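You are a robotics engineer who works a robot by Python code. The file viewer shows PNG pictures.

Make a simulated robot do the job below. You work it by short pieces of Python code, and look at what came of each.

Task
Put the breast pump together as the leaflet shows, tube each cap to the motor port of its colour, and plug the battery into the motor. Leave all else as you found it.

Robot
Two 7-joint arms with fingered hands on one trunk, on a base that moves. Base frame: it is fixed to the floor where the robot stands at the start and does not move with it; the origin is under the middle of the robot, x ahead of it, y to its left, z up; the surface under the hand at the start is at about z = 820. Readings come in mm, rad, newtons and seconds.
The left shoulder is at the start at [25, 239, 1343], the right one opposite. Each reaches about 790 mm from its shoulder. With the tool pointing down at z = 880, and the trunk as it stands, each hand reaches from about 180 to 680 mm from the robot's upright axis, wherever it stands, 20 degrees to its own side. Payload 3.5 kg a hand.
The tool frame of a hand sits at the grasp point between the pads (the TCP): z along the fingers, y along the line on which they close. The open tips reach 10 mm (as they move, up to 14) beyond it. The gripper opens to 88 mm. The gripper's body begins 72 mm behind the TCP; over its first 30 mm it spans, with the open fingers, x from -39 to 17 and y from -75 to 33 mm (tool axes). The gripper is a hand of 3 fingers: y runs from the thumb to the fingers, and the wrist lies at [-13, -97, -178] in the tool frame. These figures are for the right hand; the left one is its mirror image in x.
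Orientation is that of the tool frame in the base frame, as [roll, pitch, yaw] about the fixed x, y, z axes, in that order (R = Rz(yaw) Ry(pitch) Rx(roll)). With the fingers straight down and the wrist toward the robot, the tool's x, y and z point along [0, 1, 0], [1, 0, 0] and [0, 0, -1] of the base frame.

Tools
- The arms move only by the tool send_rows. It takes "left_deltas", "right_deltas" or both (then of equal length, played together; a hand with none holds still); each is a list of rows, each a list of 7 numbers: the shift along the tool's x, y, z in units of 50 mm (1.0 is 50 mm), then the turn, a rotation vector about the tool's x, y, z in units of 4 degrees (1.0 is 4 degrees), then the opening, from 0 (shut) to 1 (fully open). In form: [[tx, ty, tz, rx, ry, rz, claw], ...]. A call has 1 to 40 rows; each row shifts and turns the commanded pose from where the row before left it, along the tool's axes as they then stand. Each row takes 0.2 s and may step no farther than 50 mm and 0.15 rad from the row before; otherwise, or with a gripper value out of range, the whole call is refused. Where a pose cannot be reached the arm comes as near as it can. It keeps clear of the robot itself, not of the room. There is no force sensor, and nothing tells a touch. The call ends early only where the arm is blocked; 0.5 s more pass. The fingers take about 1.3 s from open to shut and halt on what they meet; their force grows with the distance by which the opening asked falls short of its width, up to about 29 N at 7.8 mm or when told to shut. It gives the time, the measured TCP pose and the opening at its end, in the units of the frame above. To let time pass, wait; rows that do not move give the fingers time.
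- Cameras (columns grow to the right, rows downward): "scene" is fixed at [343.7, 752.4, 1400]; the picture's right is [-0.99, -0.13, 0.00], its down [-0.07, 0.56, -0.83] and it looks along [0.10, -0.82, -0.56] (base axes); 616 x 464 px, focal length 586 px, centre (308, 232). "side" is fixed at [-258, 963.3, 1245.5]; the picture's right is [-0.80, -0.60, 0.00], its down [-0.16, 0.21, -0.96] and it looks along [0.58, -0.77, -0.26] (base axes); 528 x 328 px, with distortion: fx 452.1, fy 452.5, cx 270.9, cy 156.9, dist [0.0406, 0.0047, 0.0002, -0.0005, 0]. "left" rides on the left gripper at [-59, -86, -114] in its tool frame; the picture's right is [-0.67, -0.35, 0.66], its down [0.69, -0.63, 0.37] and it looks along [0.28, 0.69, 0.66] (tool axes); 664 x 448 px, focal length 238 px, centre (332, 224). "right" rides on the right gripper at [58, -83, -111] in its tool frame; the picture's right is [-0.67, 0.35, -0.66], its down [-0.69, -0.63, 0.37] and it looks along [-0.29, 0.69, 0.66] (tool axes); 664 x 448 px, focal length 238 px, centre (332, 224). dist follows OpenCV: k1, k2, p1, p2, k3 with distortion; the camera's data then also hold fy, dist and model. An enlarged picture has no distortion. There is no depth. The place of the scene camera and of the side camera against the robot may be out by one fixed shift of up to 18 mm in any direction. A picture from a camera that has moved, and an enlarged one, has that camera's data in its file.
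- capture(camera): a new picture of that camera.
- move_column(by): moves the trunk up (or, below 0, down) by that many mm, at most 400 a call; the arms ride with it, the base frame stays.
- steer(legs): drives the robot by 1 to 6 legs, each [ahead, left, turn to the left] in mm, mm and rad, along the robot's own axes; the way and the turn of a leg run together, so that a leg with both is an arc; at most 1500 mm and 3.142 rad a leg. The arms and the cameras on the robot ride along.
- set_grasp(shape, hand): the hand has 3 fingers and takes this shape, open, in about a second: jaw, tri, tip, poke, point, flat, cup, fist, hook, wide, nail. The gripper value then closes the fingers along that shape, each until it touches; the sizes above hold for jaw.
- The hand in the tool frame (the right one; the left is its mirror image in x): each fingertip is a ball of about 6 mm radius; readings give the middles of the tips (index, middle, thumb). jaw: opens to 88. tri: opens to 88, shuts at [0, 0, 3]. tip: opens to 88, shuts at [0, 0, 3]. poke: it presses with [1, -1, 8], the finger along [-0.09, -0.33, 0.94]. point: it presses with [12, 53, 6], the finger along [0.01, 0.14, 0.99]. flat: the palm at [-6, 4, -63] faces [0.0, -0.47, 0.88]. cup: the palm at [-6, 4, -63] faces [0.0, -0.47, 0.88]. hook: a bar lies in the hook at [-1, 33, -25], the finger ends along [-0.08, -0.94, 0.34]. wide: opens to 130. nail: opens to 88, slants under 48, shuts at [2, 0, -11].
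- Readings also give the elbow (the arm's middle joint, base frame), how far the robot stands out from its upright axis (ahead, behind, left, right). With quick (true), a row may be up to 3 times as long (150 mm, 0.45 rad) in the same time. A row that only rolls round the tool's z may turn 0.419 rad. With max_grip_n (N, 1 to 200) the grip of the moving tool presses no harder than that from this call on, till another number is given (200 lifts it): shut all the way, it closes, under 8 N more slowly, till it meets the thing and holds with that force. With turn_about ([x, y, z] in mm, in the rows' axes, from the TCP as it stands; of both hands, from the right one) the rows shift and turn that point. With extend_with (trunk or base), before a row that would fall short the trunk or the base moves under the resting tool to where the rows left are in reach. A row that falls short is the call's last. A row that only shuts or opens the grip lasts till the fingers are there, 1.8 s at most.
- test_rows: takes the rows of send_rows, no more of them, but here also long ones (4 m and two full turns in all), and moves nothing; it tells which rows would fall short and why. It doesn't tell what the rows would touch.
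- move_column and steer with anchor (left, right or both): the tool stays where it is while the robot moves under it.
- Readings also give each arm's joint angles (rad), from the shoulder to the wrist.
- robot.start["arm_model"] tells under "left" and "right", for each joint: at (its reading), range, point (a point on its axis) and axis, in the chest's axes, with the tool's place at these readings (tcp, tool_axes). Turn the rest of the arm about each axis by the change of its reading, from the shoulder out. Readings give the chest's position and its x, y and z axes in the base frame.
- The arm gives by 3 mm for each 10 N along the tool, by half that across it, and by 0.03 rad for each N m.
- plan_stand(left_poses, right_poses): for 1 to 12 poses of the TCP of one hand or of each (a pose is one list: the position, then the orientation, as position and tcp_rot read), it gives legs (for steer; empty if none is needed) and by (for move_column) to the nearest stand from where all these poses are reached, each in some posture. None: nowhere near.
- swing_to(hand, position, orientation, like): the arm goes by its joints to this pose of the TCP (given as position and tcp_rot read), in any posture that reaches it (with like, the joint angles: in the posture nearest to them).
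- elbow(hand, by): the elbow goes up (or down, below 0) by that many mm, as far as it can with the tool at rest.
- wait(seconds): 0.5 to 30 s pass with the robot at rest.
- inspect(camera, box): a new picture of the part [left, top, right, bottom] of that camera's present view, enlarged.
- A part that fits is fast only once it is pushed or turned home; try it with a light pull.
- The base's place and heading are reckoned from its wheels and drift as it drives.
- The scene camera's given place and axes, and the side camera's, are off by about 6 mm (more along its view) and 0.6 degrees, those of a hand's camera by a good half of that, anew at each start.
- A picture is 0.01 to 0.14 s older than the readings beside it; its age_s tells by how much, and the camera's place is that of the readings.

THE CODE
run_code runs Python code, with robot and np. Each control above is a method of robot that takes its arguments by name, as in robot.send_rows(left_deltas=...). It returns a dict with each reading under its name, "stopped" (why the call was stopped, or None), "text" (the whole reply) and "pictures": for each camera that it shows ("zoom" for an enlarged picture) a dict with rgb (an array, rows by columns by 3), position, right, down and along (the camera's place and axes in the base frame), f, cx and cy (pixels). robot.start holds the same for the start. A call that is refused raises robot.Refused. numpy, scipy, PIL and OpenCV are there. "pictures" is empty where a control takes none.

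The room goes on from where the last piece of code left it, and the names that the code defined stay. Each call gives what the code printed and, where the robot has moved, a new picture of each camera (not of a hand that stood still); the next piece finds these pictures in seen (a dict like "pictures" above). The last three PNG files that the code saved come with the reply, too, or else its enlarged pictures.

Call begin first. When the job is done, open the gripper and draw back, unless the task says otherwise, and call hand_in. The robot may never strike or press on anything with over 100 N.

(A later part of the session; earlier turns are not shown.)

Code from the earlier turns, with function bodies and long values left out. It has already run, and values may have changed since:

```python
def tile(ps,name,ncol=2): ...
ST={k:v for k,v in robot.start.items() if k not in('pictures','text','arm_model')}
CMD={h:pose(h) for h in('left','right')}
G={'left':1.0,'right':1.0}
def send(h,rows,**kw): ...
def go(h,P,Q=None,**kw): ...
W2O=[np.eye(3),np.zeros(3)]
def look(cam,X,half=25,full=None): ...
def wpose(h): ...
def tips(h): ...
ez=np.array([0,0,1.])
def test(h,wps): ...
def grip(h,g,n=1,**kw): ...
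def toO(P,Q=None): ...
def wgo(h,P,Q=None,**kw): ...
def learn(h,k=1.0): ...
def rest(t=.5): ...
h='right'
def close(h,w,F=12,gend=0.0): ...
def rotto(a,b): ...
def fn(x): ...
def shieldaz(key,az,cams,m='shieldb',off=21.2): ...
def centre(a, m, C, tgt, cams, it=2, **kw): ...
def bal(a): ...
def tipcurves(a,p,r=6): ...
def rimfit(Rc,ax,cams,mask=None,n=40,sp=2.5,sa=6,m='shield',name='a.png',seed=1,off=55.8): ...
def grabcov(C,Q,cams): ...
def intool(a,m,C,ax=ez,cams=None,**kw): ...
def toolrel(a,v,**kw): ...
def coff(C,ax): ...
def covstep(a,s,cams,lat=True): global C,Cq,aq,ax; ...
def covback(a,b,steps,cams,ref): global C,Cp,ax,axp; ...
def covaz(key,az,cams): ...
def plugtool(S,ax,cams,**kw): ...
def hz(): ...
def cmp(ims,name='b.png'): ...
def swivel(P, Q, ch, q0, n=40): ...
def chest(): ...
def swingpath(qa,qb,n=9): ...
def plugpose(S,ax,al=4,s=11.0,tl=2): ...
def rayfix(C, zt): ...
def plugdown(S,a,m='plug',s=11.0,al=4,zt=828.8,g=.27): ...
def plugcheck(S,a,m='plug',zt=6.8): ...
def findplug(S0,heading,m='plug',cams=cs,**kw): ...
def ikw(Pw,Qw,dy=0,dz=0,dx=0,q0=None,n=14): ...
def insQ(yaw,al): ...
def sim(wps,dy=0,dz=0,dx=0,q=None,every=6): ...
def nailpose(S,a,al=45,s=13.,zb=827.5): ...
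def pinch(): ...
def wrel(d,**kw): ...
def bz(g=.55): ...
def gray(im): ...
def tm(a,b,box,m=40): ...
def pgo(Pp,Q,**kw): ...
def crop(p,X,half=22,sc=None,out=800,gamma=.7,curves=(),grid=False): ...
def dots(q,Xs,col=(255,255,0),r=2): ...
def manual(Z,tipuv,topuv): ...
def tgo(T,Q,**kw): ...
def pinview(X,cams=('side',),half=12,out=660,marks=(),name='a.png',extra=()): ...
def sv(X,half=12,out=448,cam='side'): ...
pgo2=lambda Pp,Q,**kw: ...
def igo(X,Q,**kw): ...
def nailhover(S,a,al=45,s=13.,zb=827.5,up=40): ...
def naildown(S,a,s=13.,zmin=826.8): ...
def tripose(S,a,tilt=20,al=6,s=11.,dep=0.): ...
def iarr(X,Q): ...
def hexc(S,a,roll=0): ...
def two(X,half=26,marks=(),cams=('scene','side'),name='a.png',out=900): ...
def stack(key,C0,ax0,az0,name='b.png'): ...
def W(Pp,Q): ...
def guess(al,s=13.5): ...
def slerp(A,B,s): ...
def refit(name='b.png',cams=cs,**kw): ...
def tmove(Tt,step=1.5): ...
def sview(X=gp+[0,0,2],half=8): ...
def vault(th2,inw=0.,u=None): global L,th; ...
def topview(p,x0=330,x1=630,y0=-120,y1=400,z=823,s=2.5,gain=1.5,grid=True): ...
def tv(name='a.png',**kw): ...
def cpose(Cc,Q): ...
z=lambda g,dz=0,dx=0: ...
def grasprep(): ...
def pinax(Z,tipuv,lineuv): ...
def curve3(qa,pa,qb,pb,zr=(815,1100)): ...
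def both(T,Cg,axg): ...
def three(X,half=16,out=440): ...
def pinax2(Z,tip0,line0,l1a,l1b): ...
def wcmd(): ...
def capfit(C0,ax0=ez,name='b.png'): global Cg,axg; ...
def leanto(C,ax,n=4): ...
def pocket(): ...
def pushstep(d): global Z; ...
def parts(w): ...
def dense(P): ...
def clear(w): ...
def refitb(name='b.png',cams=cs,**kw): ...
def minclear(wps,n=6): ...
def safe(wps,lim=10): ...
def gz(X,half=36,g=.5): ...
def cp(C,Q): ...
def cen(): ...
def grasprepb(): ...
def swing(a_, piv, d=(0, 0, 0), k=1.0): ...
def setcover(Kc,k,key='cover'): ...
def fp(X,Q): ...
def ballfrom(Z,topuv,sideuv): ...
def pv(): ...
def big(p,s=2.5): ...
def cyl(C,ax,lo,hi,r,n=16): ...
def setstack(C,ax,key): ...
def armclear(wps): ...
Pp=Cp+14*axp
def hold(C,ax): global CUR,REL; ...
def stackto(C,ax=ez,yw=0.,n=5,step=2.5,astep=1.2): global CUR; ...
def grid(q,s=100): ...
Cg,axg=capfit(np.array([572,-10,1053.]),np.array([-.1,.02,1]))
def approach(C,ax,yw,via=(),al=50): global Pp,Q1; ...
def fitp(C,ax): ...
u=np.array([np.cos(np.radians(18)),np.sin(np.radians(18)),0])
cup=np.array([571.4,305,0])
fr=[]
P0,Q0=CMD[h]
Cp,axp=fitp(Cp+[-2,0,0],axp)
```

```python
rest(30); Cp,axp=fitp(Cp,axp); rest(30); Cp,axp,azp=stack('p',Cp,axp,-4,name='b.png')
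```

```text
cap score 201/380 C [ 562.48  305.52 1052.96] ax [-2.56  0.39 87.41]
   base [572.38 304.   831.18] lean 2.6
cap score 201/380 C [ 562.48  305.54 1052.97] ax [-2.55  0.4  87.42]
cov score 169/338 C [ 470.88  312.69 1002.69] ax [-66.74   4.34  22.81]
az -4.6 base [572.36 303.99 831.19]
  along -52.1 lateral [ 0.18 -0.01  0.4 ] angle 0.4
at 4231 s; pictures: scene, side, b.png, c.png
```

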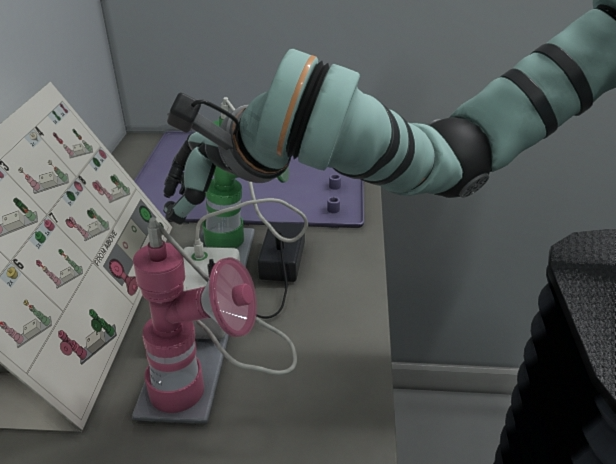

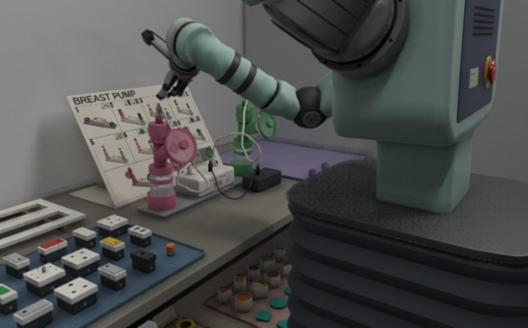

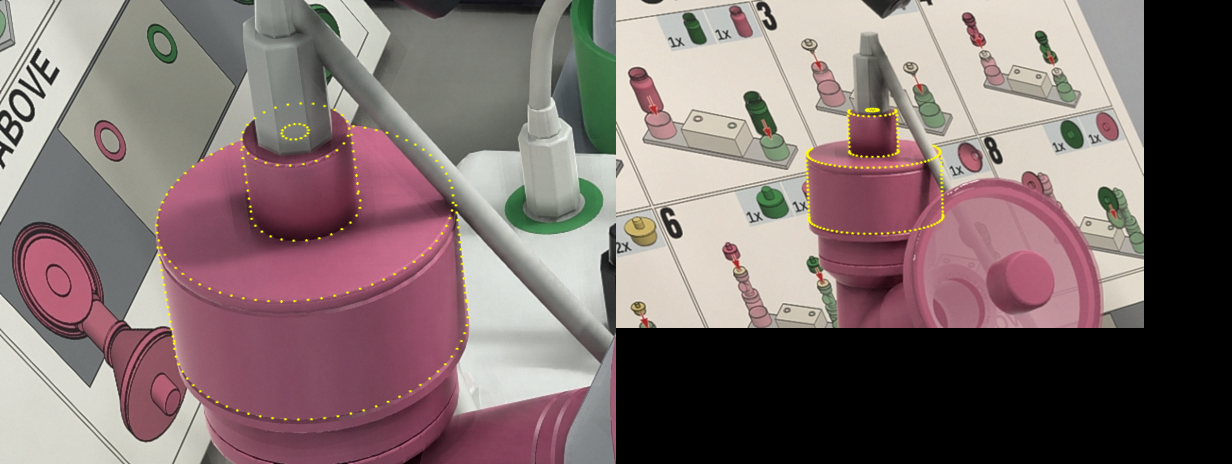

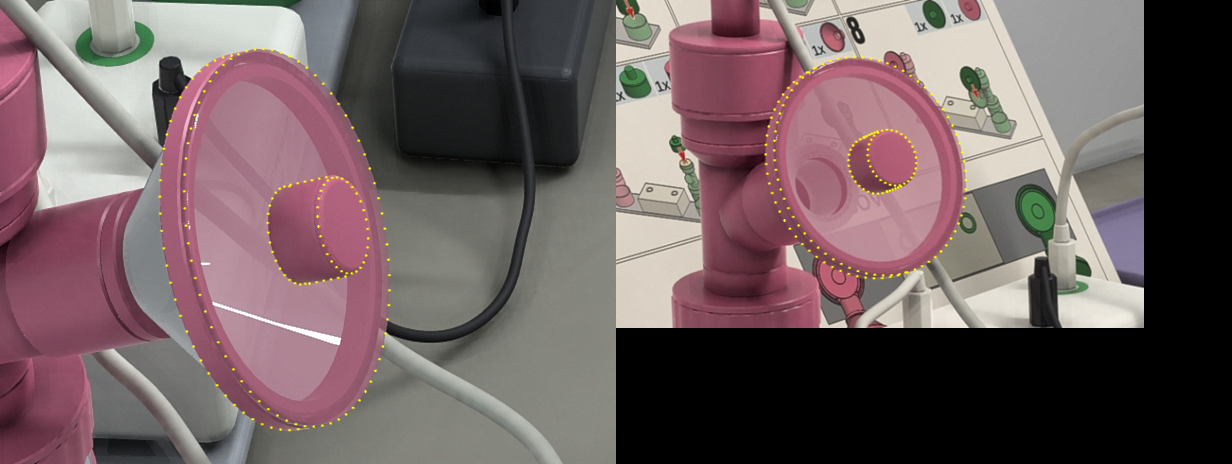

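```python
setstack(Cp,axp,'pst');setcover(np.array([470.9,312.7,1002.7])-8*np.array([-.92,.08,.39]),[-.92,.08,.39],'pcover')
p,R_=wpose(h);wgo(h,p+[-15,-10,35],R_,step=8,quiet=True);grip(h,.34,max_grip_n=8)
Cg,axg,azg=stack('g',Cg,axg,6,name='b.png');setstack(Cg,axg,'gst')
Qg=rotto(ez,axg)@insQ(-12,50)
via=[(np.array([505,150,1135.]),slerp(R_,Qg,.5)),(np.array([510,40,1135.]),Qg)]
w_=via+[W(Cg+14*axg-70*Qg[:,2],Qg),W(Cg+14*axg,Qg),W(np.array([616,-20,1067.]),rotto(ez,np.array([.1,-.02,1]))@insQ(-12,50))]
print(test(h,[toO(*x) for x in w_]));print(armclear(w_))
```

```text
right width 29.5 [[0.9, 21.2, -11.2], [-7.0, -3.0, -38.6], [0.6, -20.9, -11.4]]
cap score 113/380 C [ 570.21   -8.38 1053.22] ax [-7.12  2.17 82.55]
cov score 152/303 C [482.64 -17.71 997.06] ax [-70.74  -3.5   18.91]
az 4.5 base [597.74 -16.78 833.09]
  along -52.6 lateral [0.52 0.04 1.11] angle 0.9
every row is in reach
[(array([ 229.,  109., 1040.]), {'cover': 220, 'pcover': 198, 'gst': 279, 'pst': 217}), (array([ 231.,   59., 1034.]), {'cover': 188, 'pcover': 212, 'gst': 230, 'pst': 222}), (array([ 223.,    9., 1031.]), {'cover': 162, 'pcover': 212, 'gst': 193, 'pst': 219}), (array([ 236.,  -23., 1051.]), {'cover': 115, 'pcover': 175, 'gst': 134, 'pst': 181}), (array([ 282.,   -6., 1102.]), {'cover': 107, 'pcover': 209, 'gst': 102, 'pst': 189})]
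at 4233 s; pictures: scene, right, side, b.png, c.png
```

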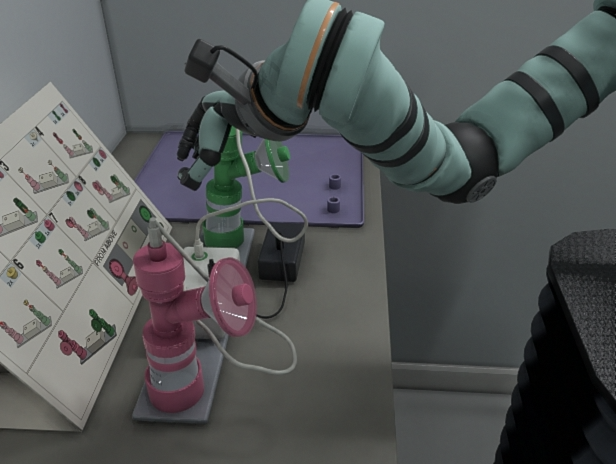

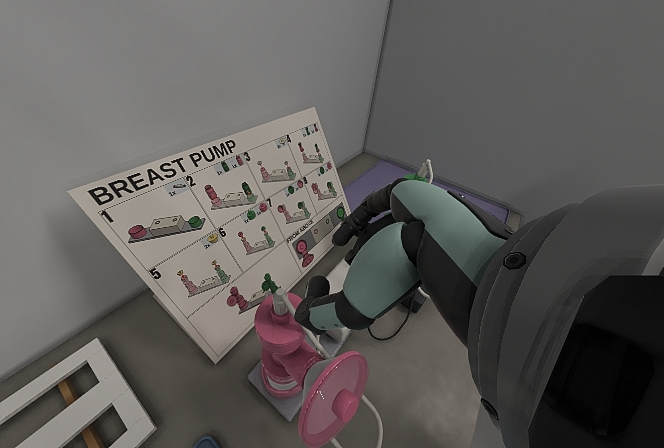

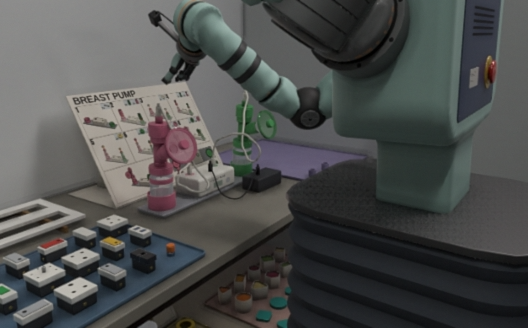

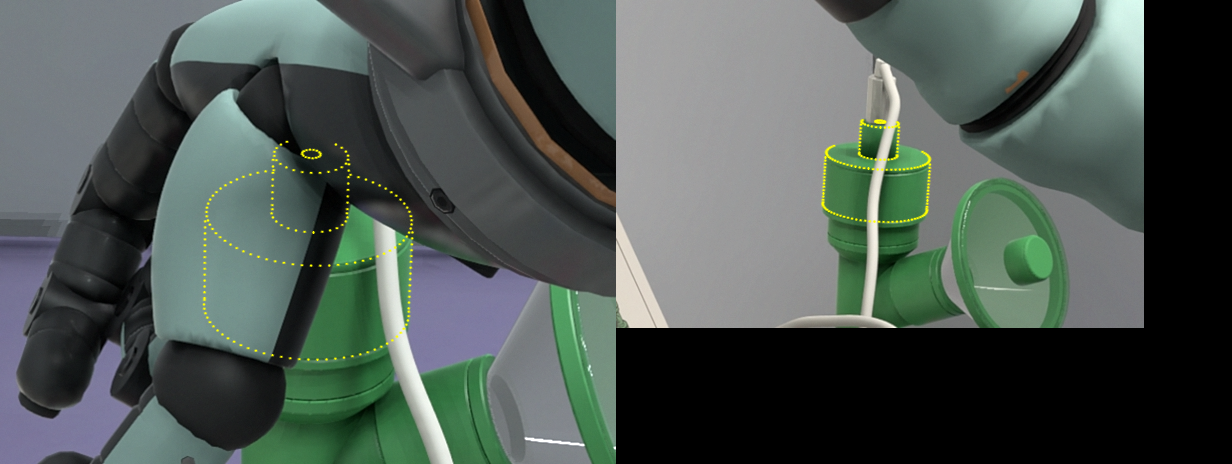

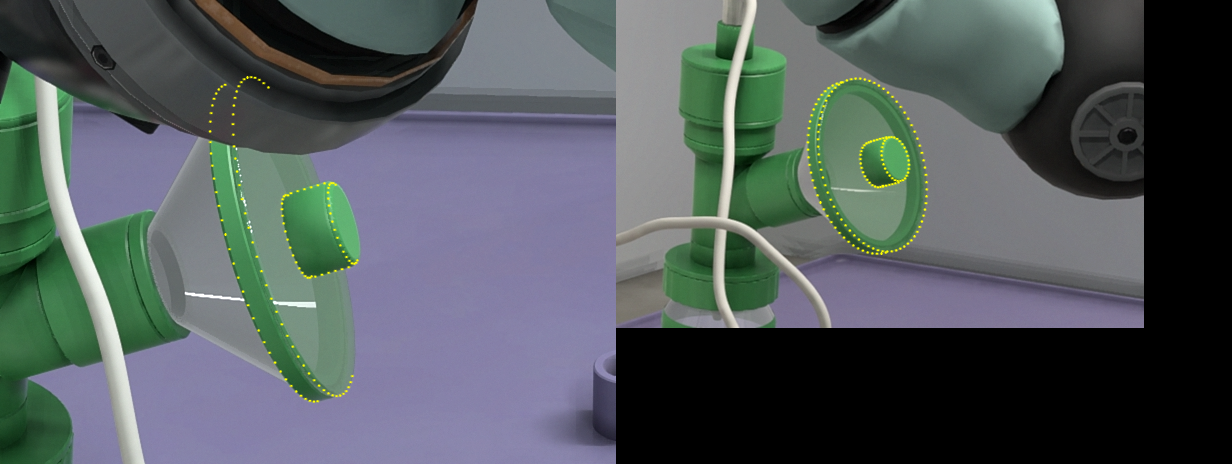

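```python
Cg=np.array([570.9,-9,1053.2]);axg=np.array([-.1148,.0347,.9928]);axg/=np.linalg.norm(axg);setstack(Cg,axg,'gst')
Qg=rotto(ez,axg)@insQ(-25,50)
via=[(np.array([505,150,1135.]),slerp(R_,Qg,.5)),(np.array([510,50,1135.]),Qg)]
w_=via+[W(Cg+14*axg-70*Qg[:,2],Qg),W(Cg+14*axg,Qg),W(np.array([616,-20,1067.]),rotto(ez,np.array([.1,-.02,1]))@insQ(-25,50))]
t=test(h,[toO(*x) for x in w_]);print(t);print(armclear(w_))
if t.startswith('every'): approach(Cg,axg,-25,via=via)
```

```text
every row is in reach
[(array([ 227.,  130., 1046.]), {'cover': 230, 'pcover': 190, 'gst': 287, 'pst': 207}), (array([ 237.,  109., 1049.]), {'cover': 198, 'pcover': 186, 'gst': 237, 'pst': 193}), (array([ 238.,   62., 1041.]), {'cover': 162, 'pcover': 186, 'gst': 191, 'pst': 186}), (array([ 251.,   24., 1056.]), {'cover': 115, 'pcover': 163, 'gst': 132, 'pst': 156}), (array([ 297.,   34., 1119.]), {'cover': 113, 'pcover': 194, 'gst': 106, 'pst': 170})]
(30, 'gst', 'idx', array([ 556.,   -2., 1079.])) every row is in reach
right arrived [ 554.92   -2.65 1078.7 ] off [-0.93 -0.17 -0.03] [0.12 0.   0.  ] elb [229.7, 90.5, 1039.6]
[ 569.59   -9.48 1065.88] [ 569.29   -8.51 1067.1 ]
at 4247 s; pictures: scene, right, side, a.png
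```

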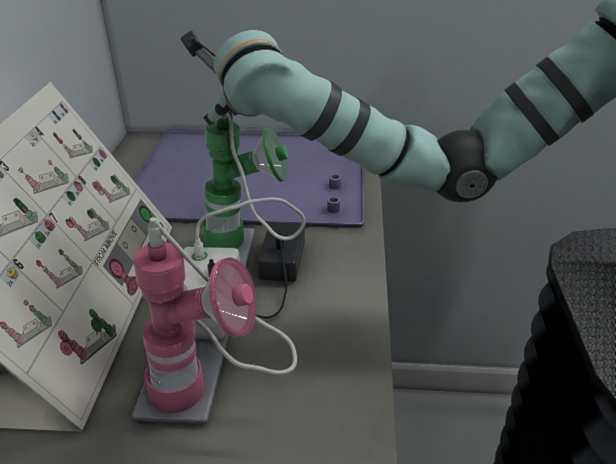

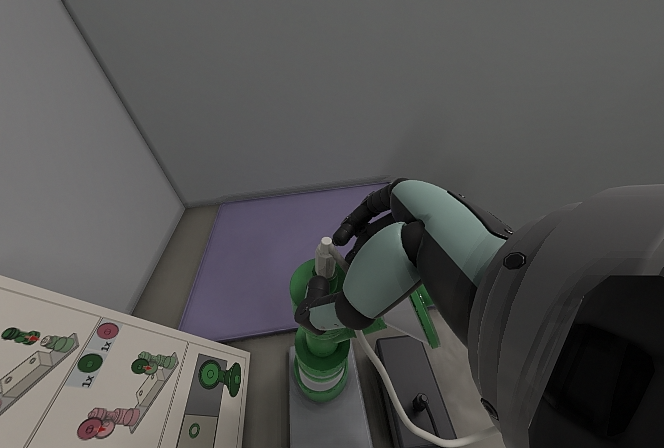

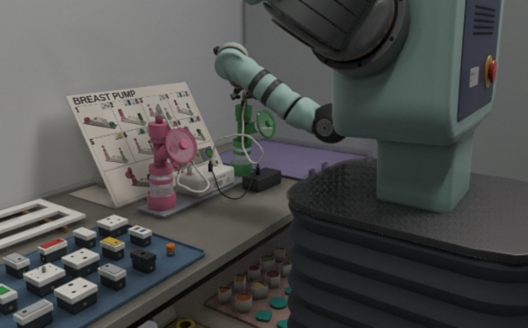

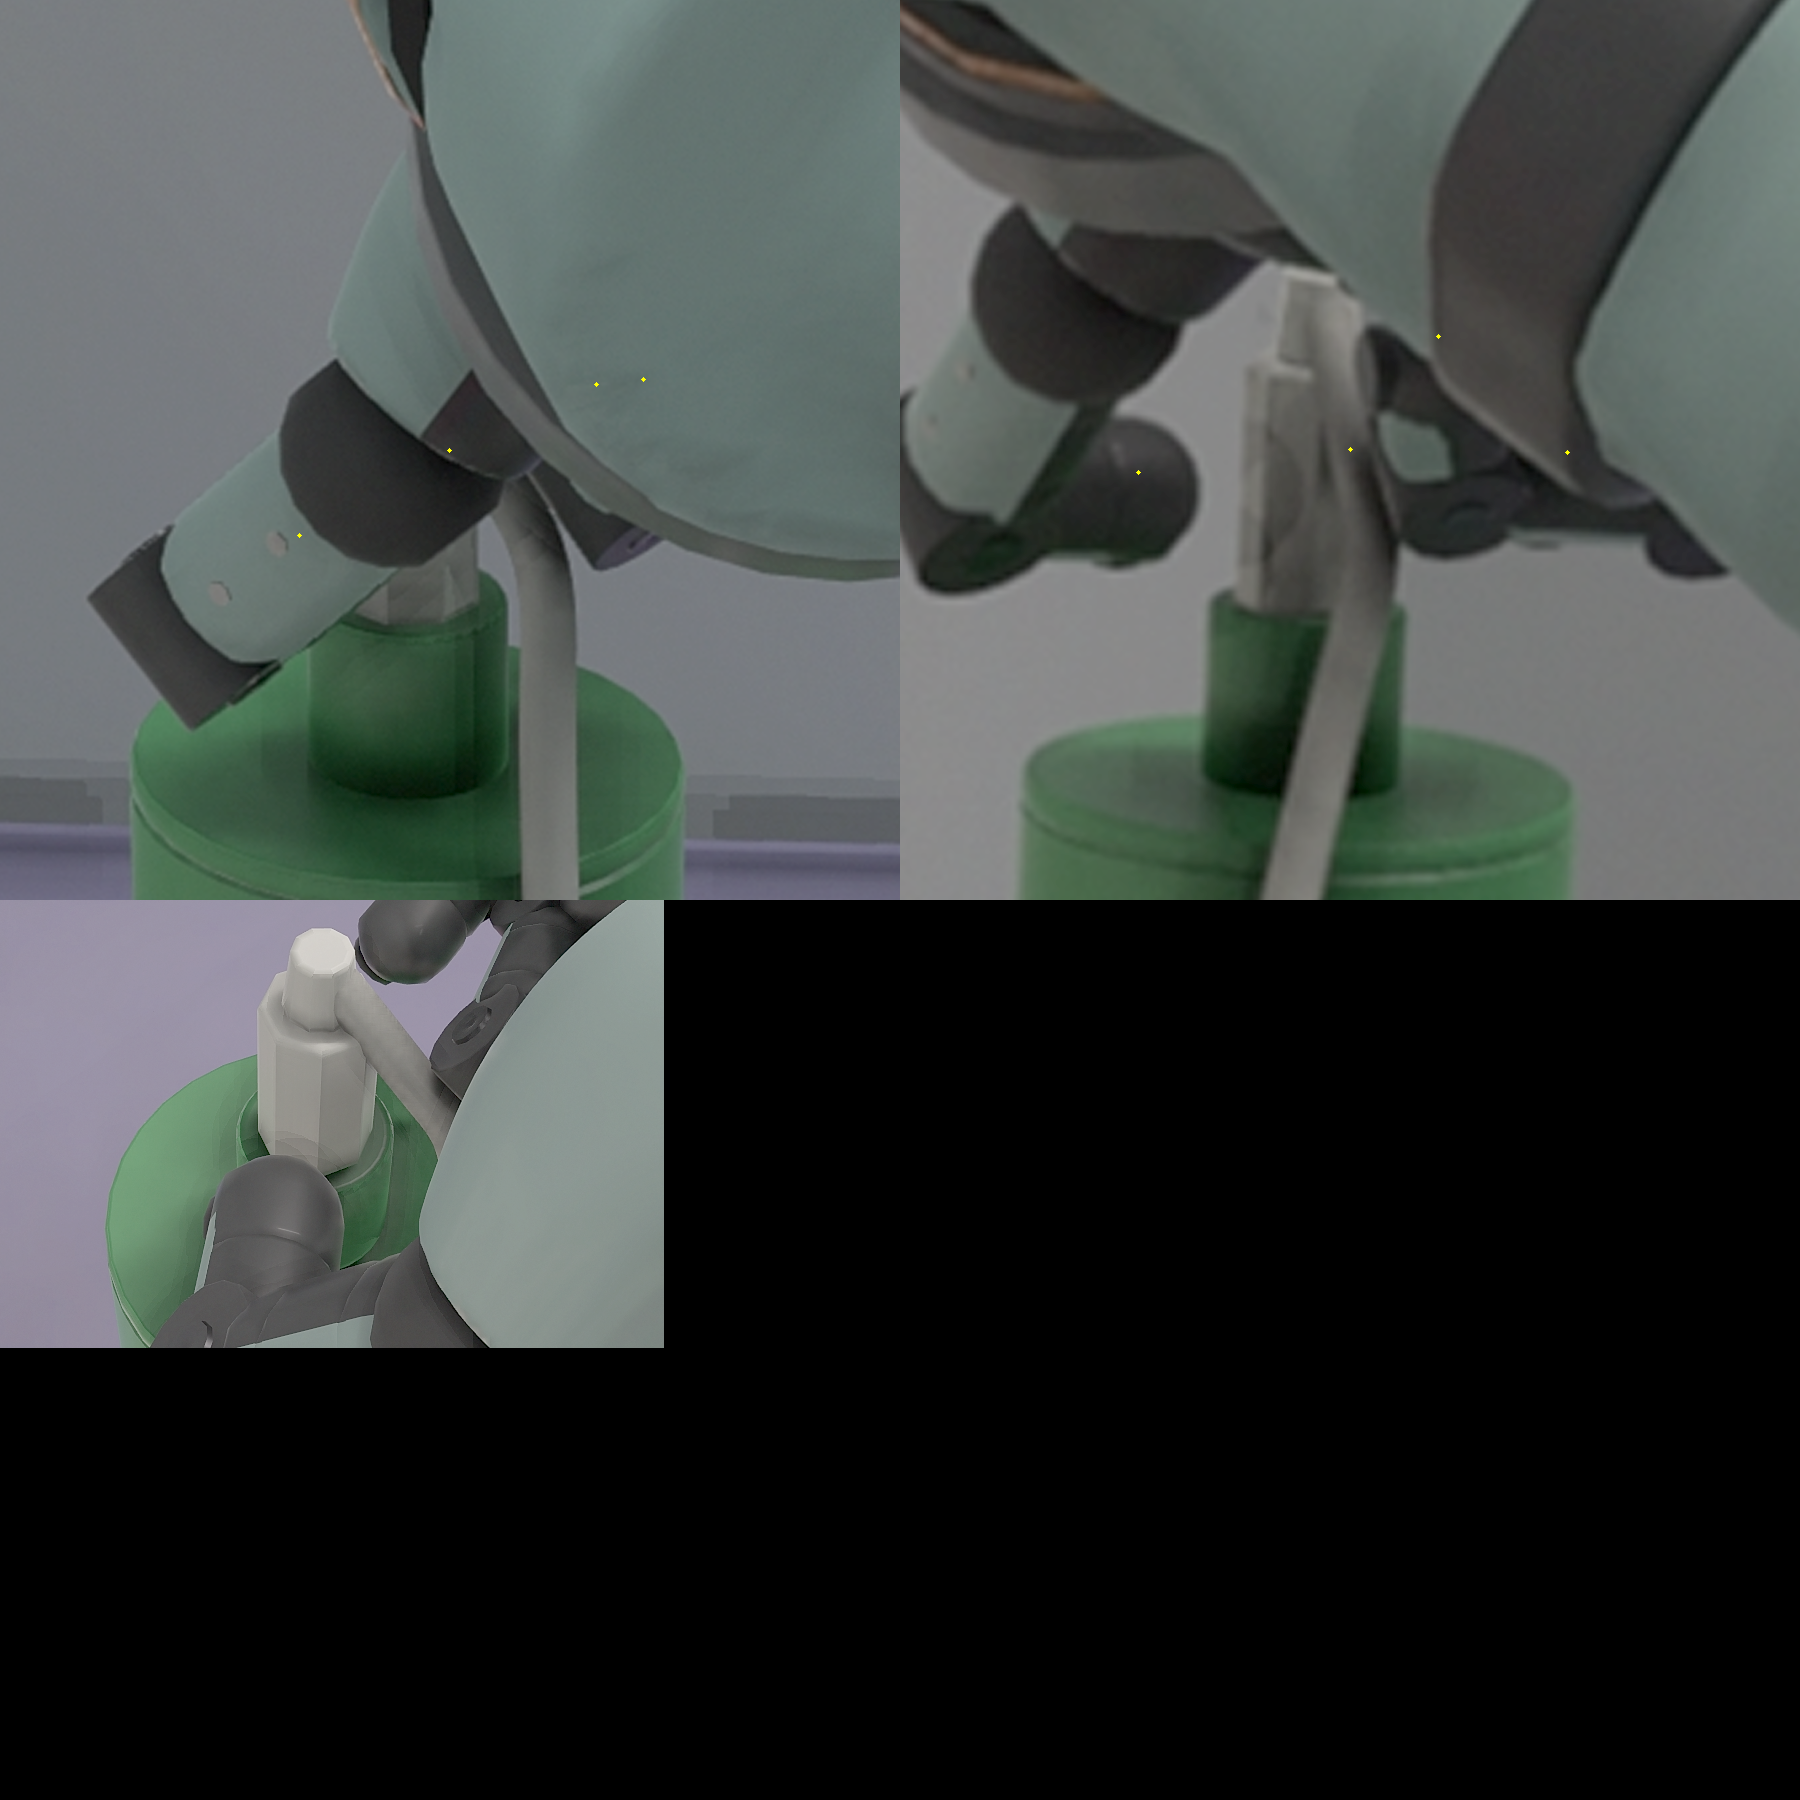

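```python
send(h,[[0,0,0,0,0,0,g_] for g_ in (.3,.27,.24,.21,.19,.19)],max_grip_n=8);G[h]=.19;rest();print(ST['right_width'],pinch())
Cg,axg=fitp(Cg+[2,0,0],axg);print(Cg+14*axg)
Z=gz(Pp,40,.7);tile([dots(q,[tips(h),[Pp]]) for q in Z]+[bz()],'a.png',2)
```

```text
16.6 [ 571.14   -9.93 1065.97]
cap score 170/374 C [ 574.78   -9.24 1053.12] ax [-5.11  1.06 84.78]
   base [594.54 -13.36 832.04] lean 5.2
[ 573.53   -8.98 1067.06]
at 4250 s; pictures: scene, right, side, b.png, a.png
```

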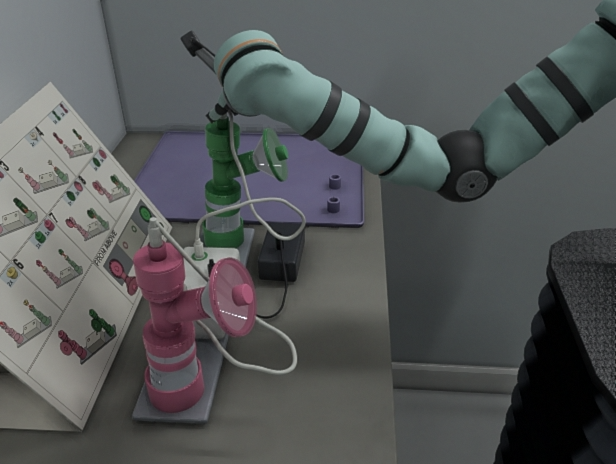

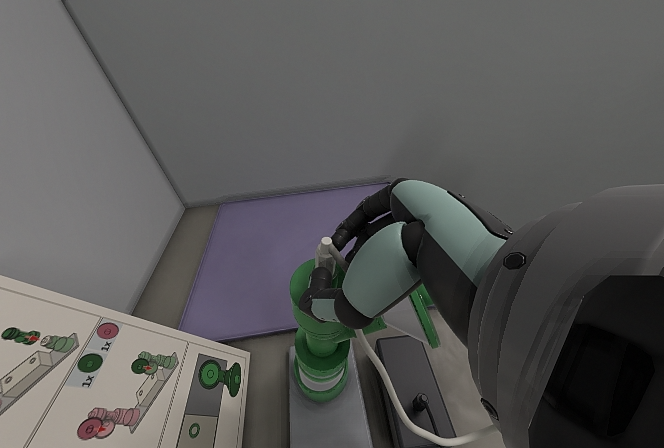

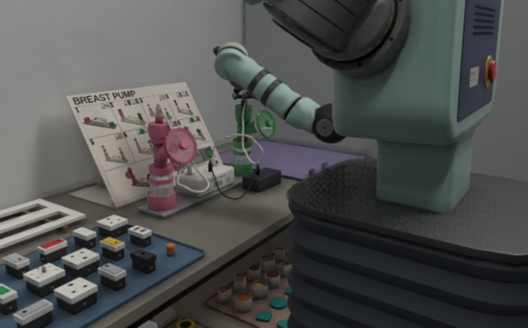

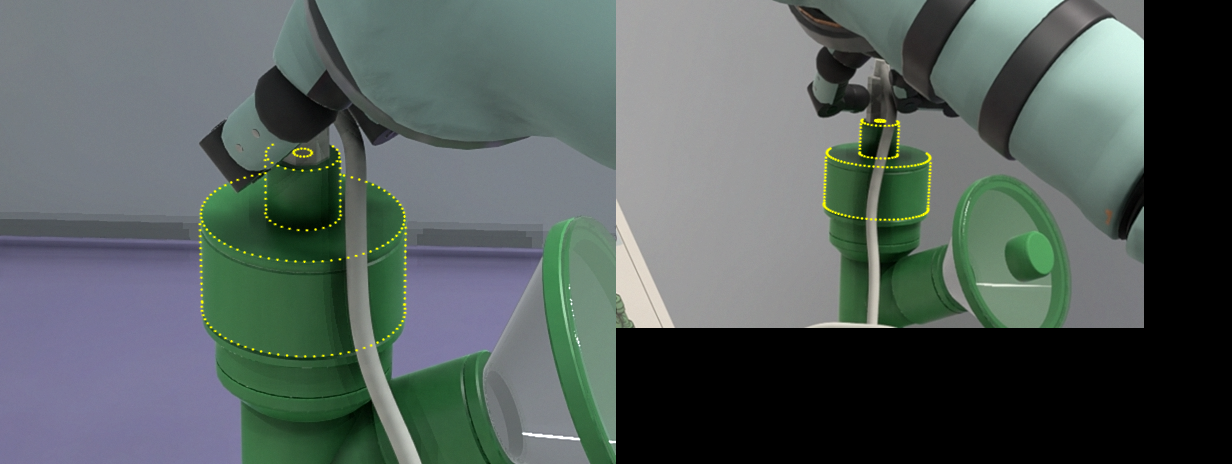

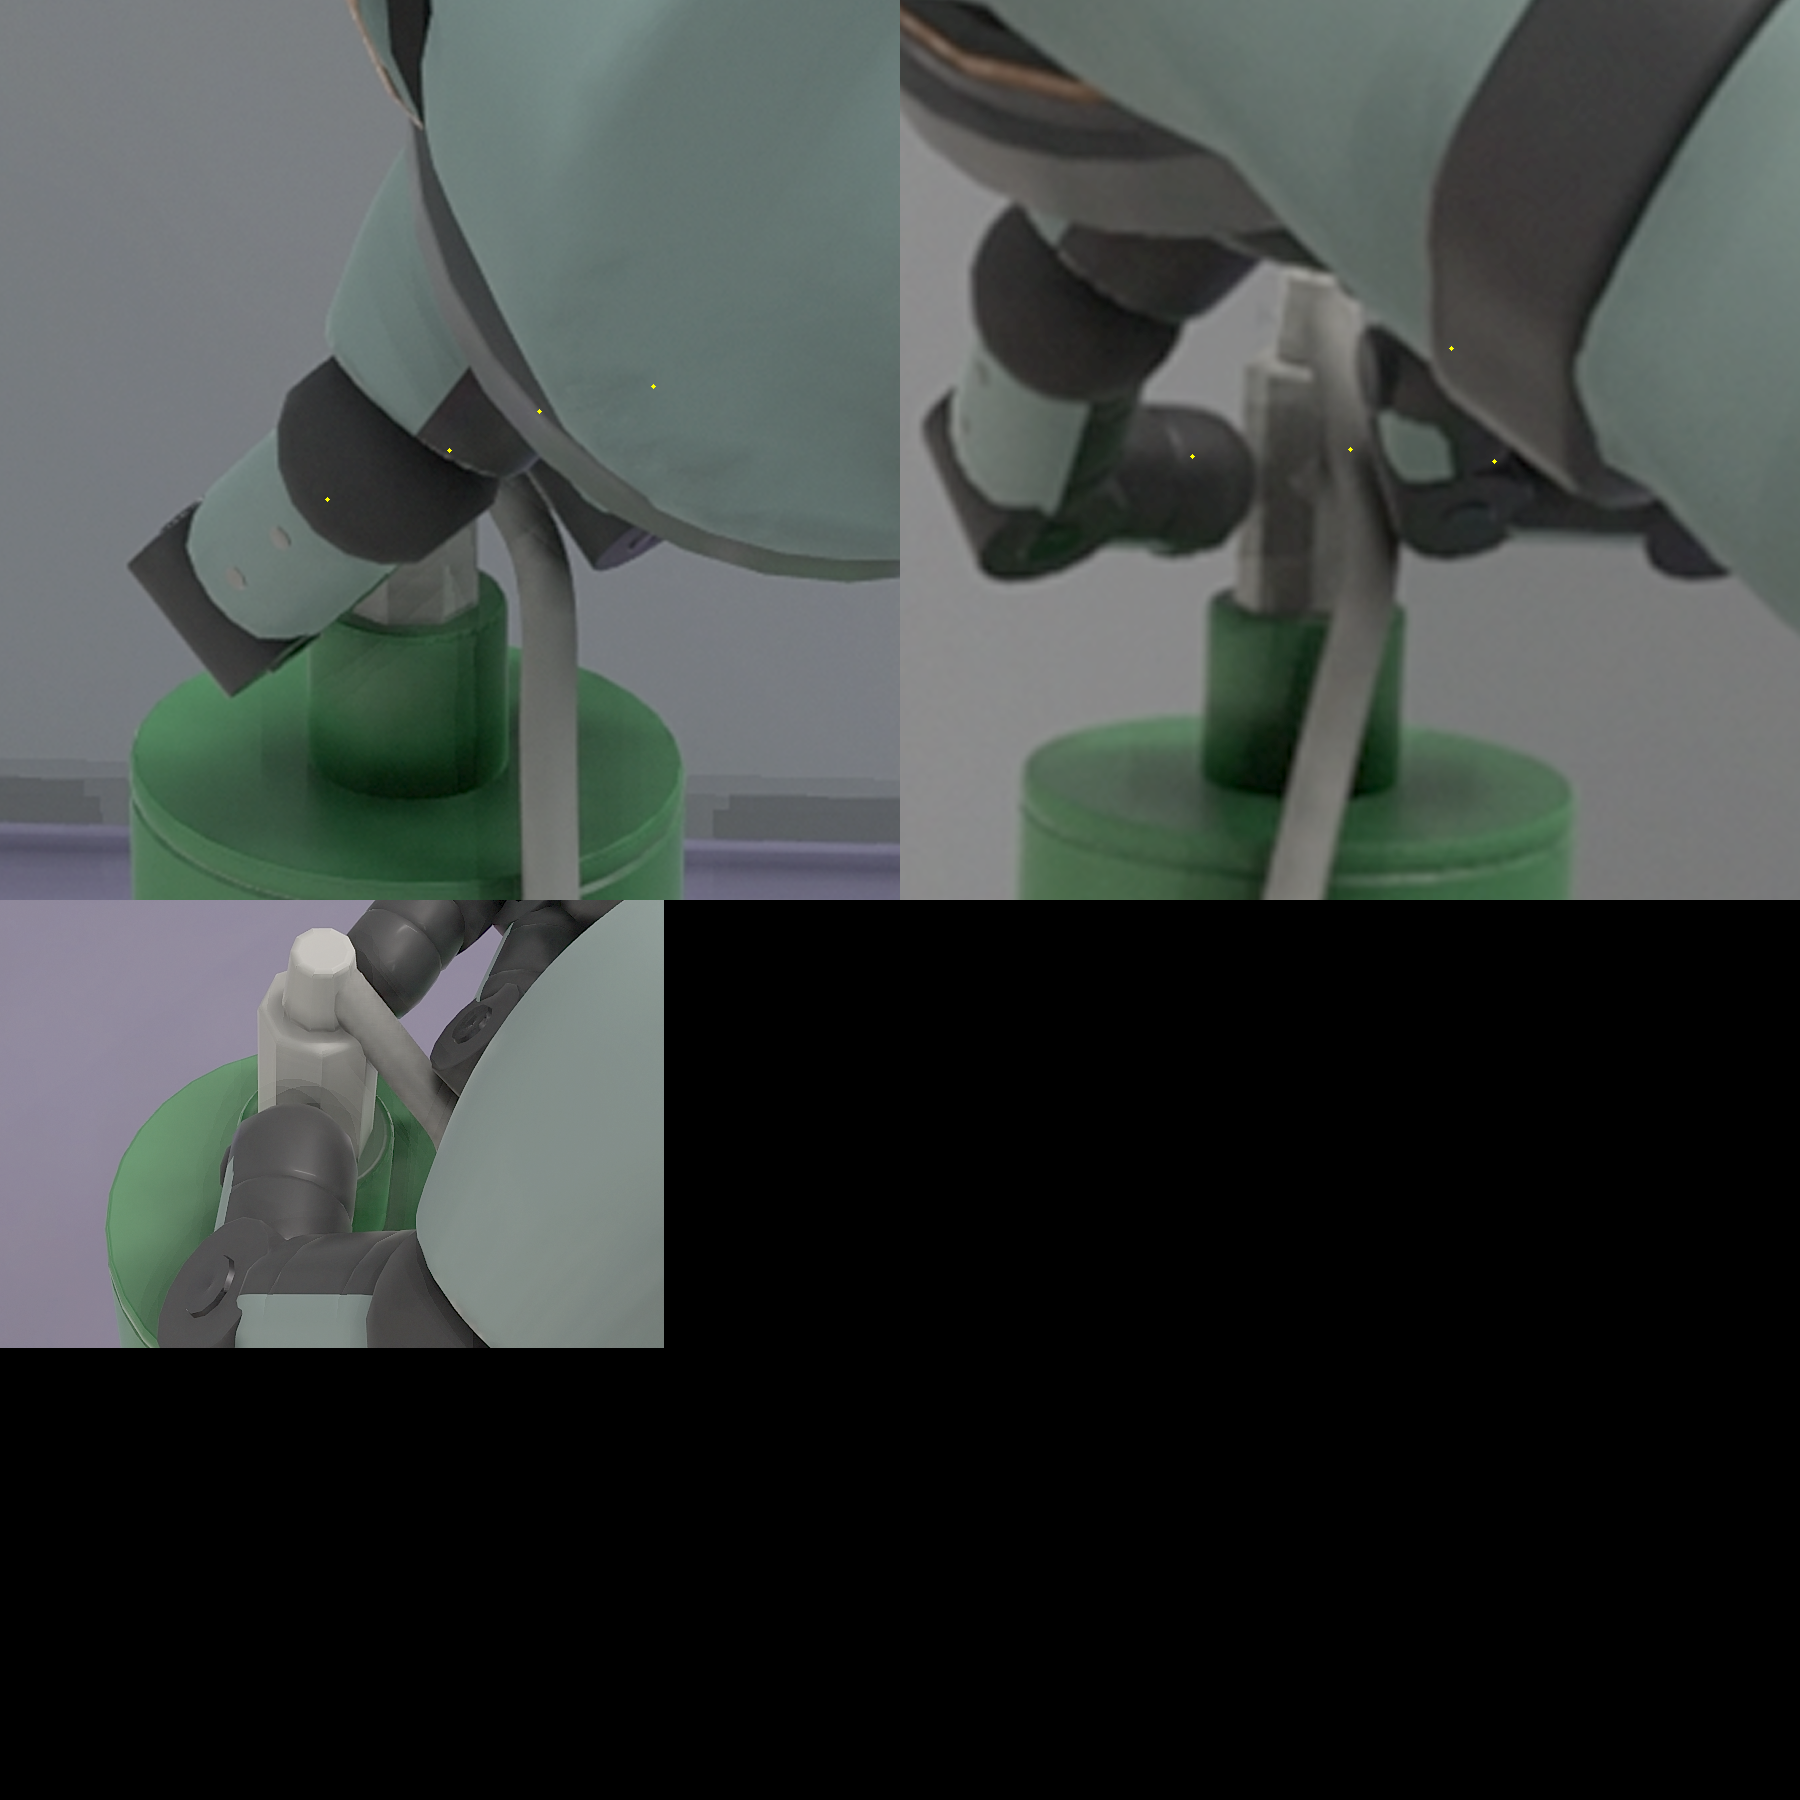

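```python
wrel(h,[2,.8,2.6],step=1.5,quiet=True);rest();print(pinch())
close(h,11,F=8);rest();print(pinch())
Cg,axg=fitp(Cg,axg);print(Cg+14*axg)
Z=gz(Pp,40,.7);tile([dots(q,[tips(h)]) for q in Z]+[bz()],'a.png',2)
```

```text
Traceback (most recent call last):
  File "code662", line 1, in <module>
    wrel(h,[2,.8,2.6],step=1.5,quiet=True);rest();print(pinch())
    ~~~~^^^^^^^^^^^^^^^^^^^^^^^^^^^^^^^^^^
TypeError: wrel() takes 1 positional argument but 2 were given
at 4250 s; pictures: none, as the robot has not moved
```

```python
P0,Q0=CMD[h];go(h,P0+W2O[0].T@np.array([2,.8,2.8]),Q0,step=1.5,quiet=True);rest();print(pinch())
close(h,11,F=8);rest();print(pinch())
Cg,axg=fitp(Cg,axg);print(Cg+14*axg)
Z=gz(Pp,40,.7);tile([dots(q,[tips(h)]) for q in Z]+[bz()],'a.png',2)
```

```text
[ 572.54   -8.53 1068.87]
right closed 7.5 [[2.8, 9.0, -10.2], [-6.4, -3.2, -46.3], [1.9, -12.2, -12.3]]
[ 573.28   -7.3  1070.  ]
cap score 176/373 C [ 580.13  -10.32 1053.02] ax [-3.87  1.   86.  ]
   base [595.11 -14.18 831.56] lean 4.0
[ 579.19  -10.08 1066.99]
at 4254 s; pictures: scene, right, side, b.png, a.png
```

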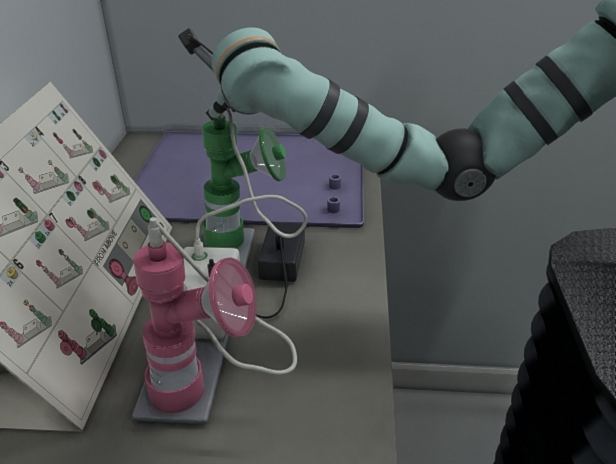

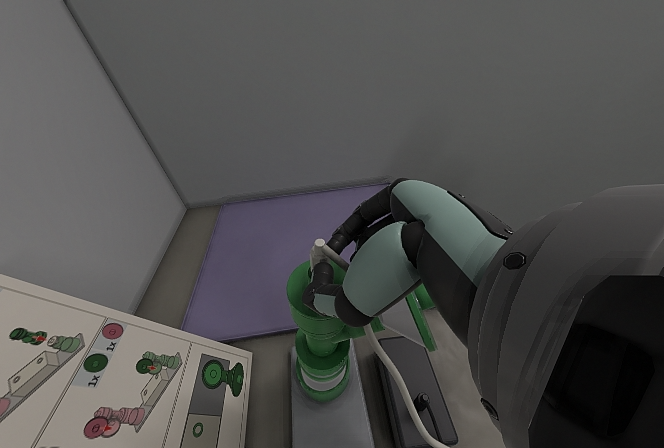

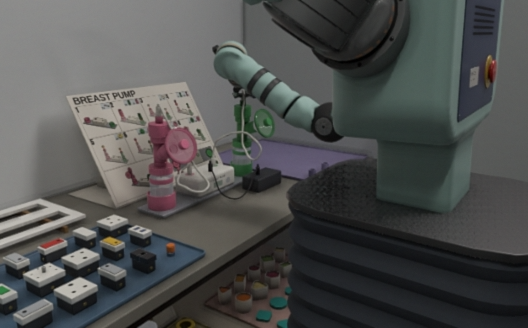

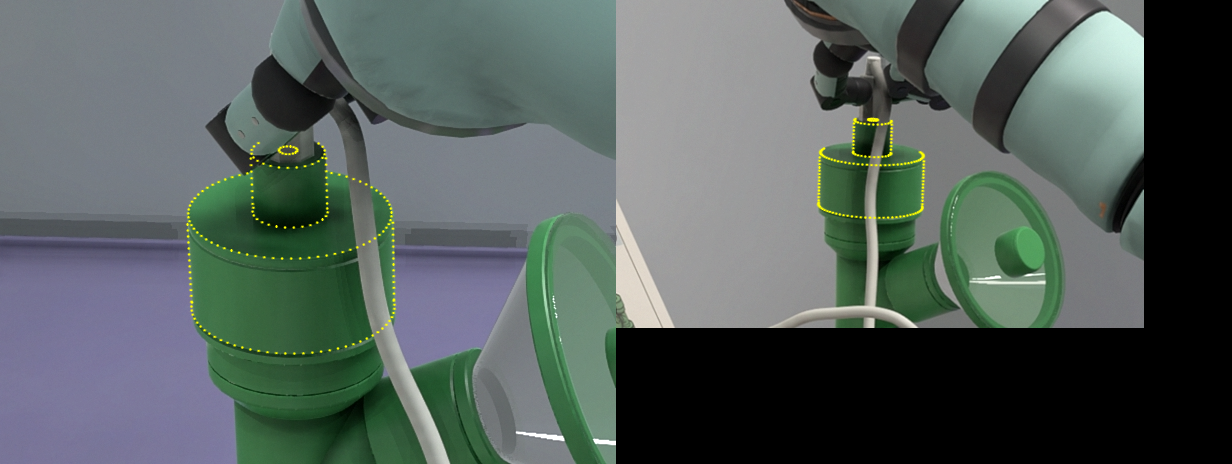

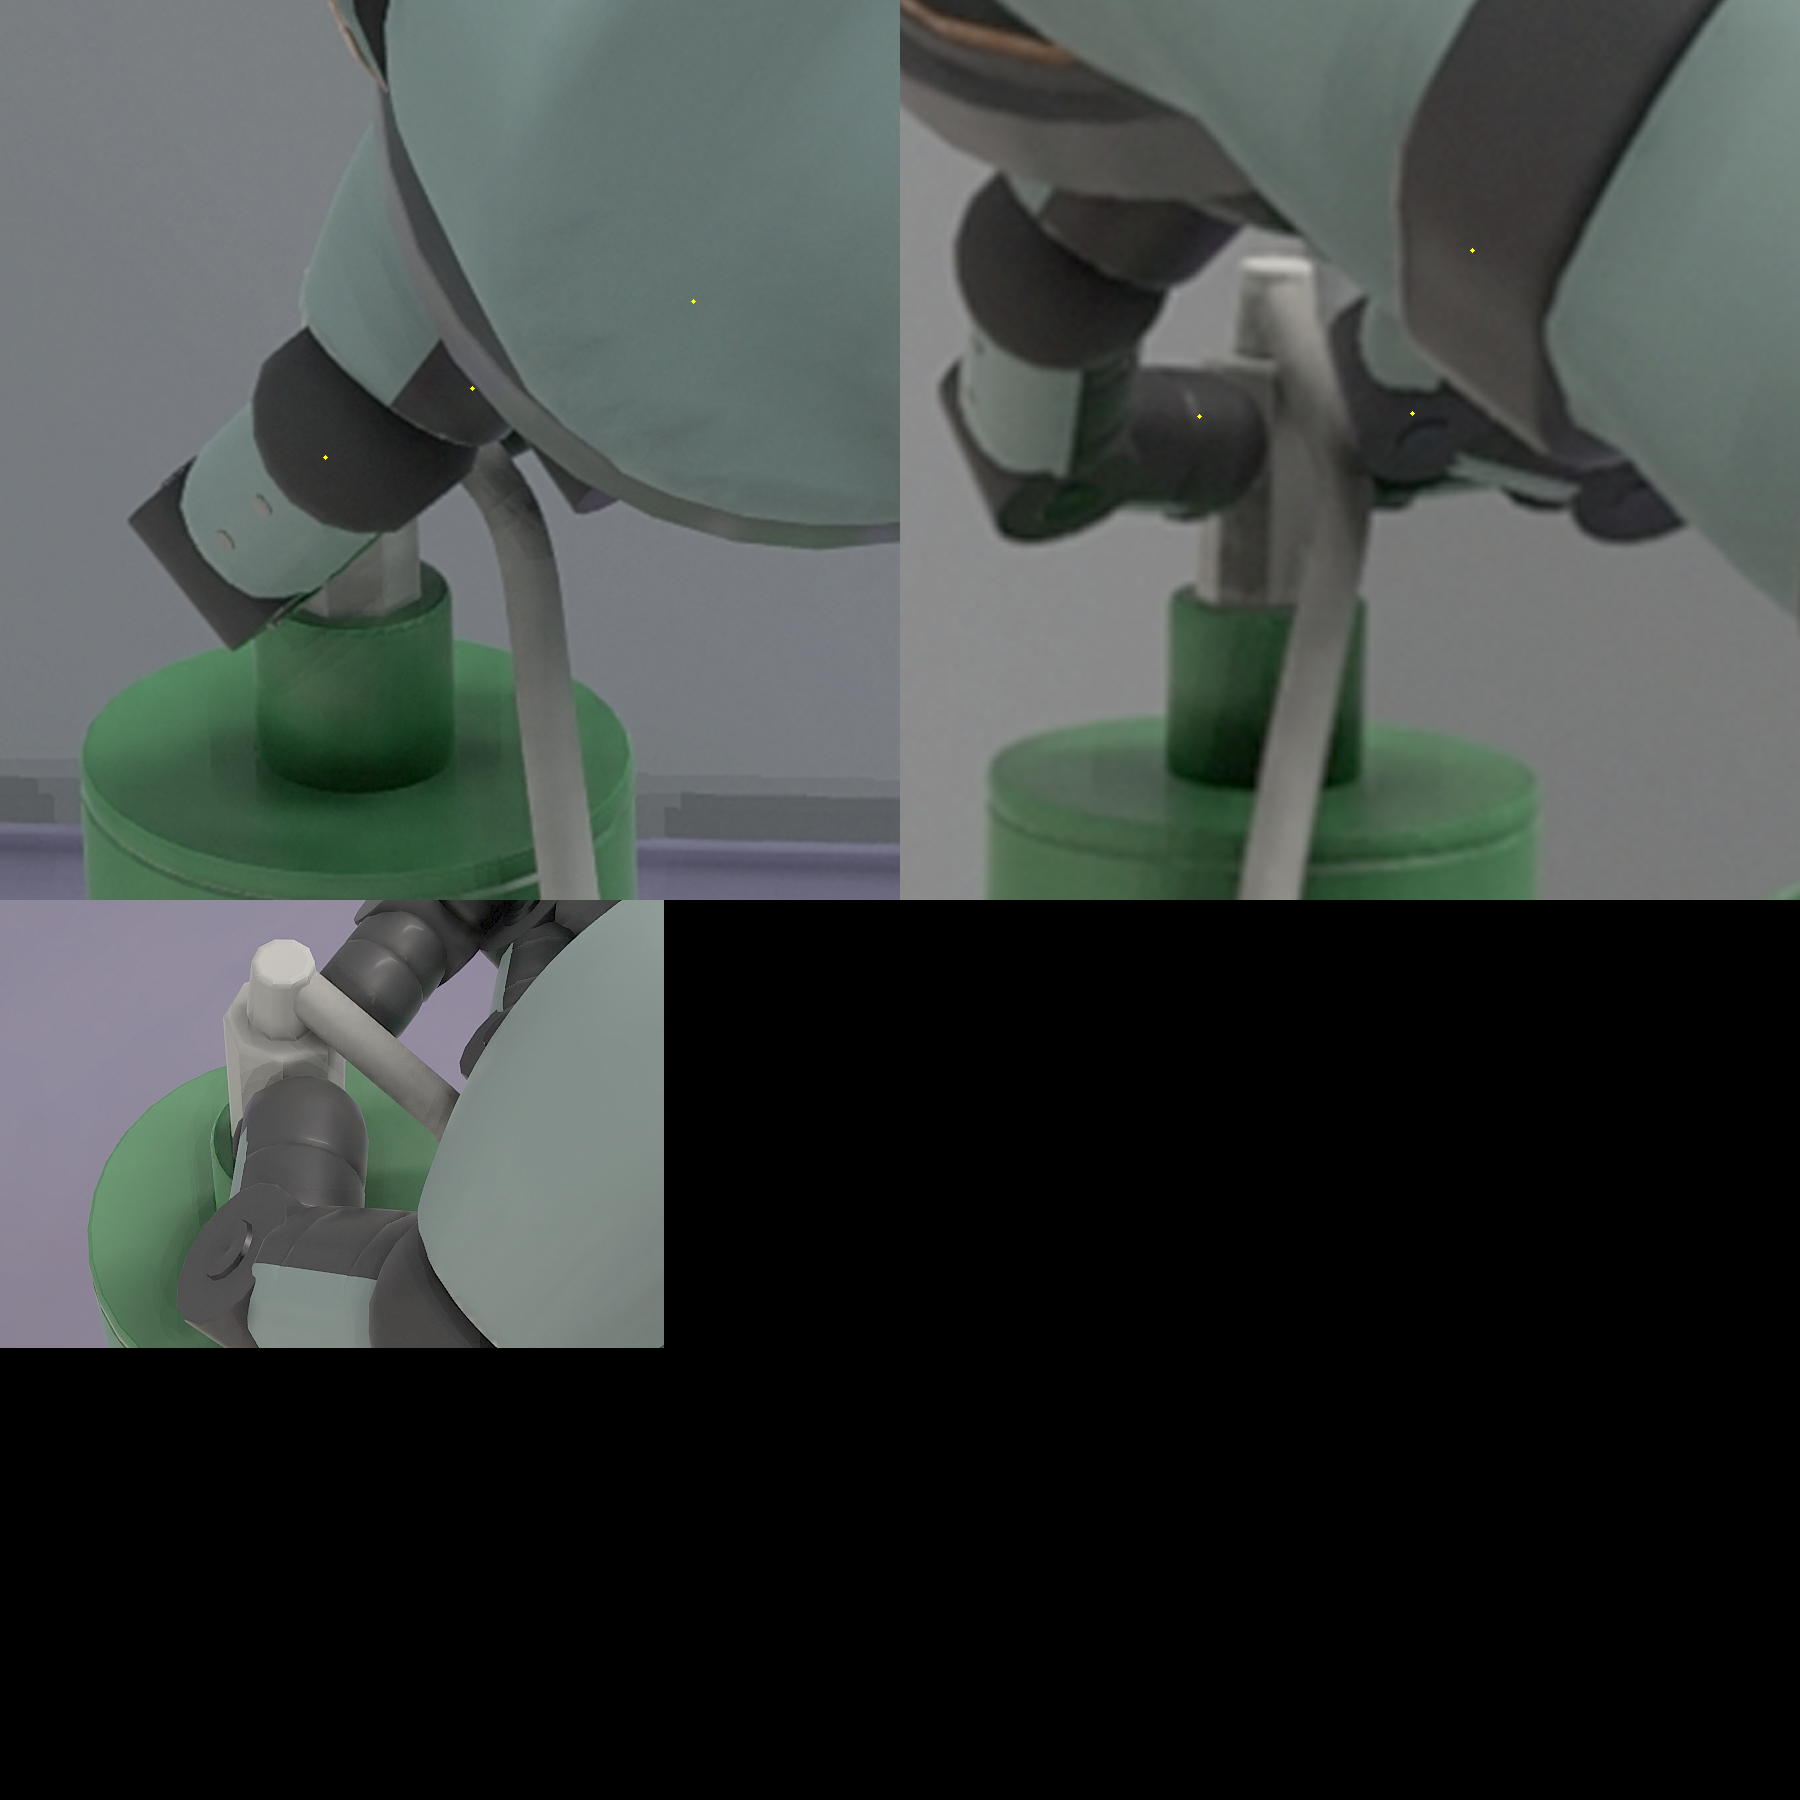

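```python
Cg,axg,azg=stack('g',Cg,axg,0,name='b.png')
hold(Cg,axg);cupg=np.array([593.2,-14.5,0]);ug=np.array([np.cos(np.radians(-15)),np.sin(np.radians(-15)),0])
stackto(cupg+[0,0,1052.2],step=2)
Cg,axg,azg=stack('g',CUR[0],ez,azg,name='b.png');tile([bz()],'a.png',1)
```

```text
cap score 181/373 C [ 580.19  -10.35 1053.03] ax [-3.8   1.09 86.05]
cov score 174/324 C [ 489.36  -15.17 1000.78] ax [-68.34  -1.19  21.63]
az 2.4 base [594.9  -14.57 831.56]
  along -52.1 lateral [0.12 0.01 0.27] angle 0.6
pose err [ 1.99  1.09 -1.98] width 6.2
cap score 173/370 C [ 594.17  -14.93 1052.27] ax [-0.18 -0.19 89.74]
cov score 178/323 C [ 500.32  -20.1  1005.72] ax [-64.66  -2.61  25.19]
az 3.2 base [594.87 -14.21 830.27]
  along -52.1 lateral [0.11 0.01 0.25] angle 0.5
at 4257 s; pictures: scene, right, side, b.png, c.png, a.png
```

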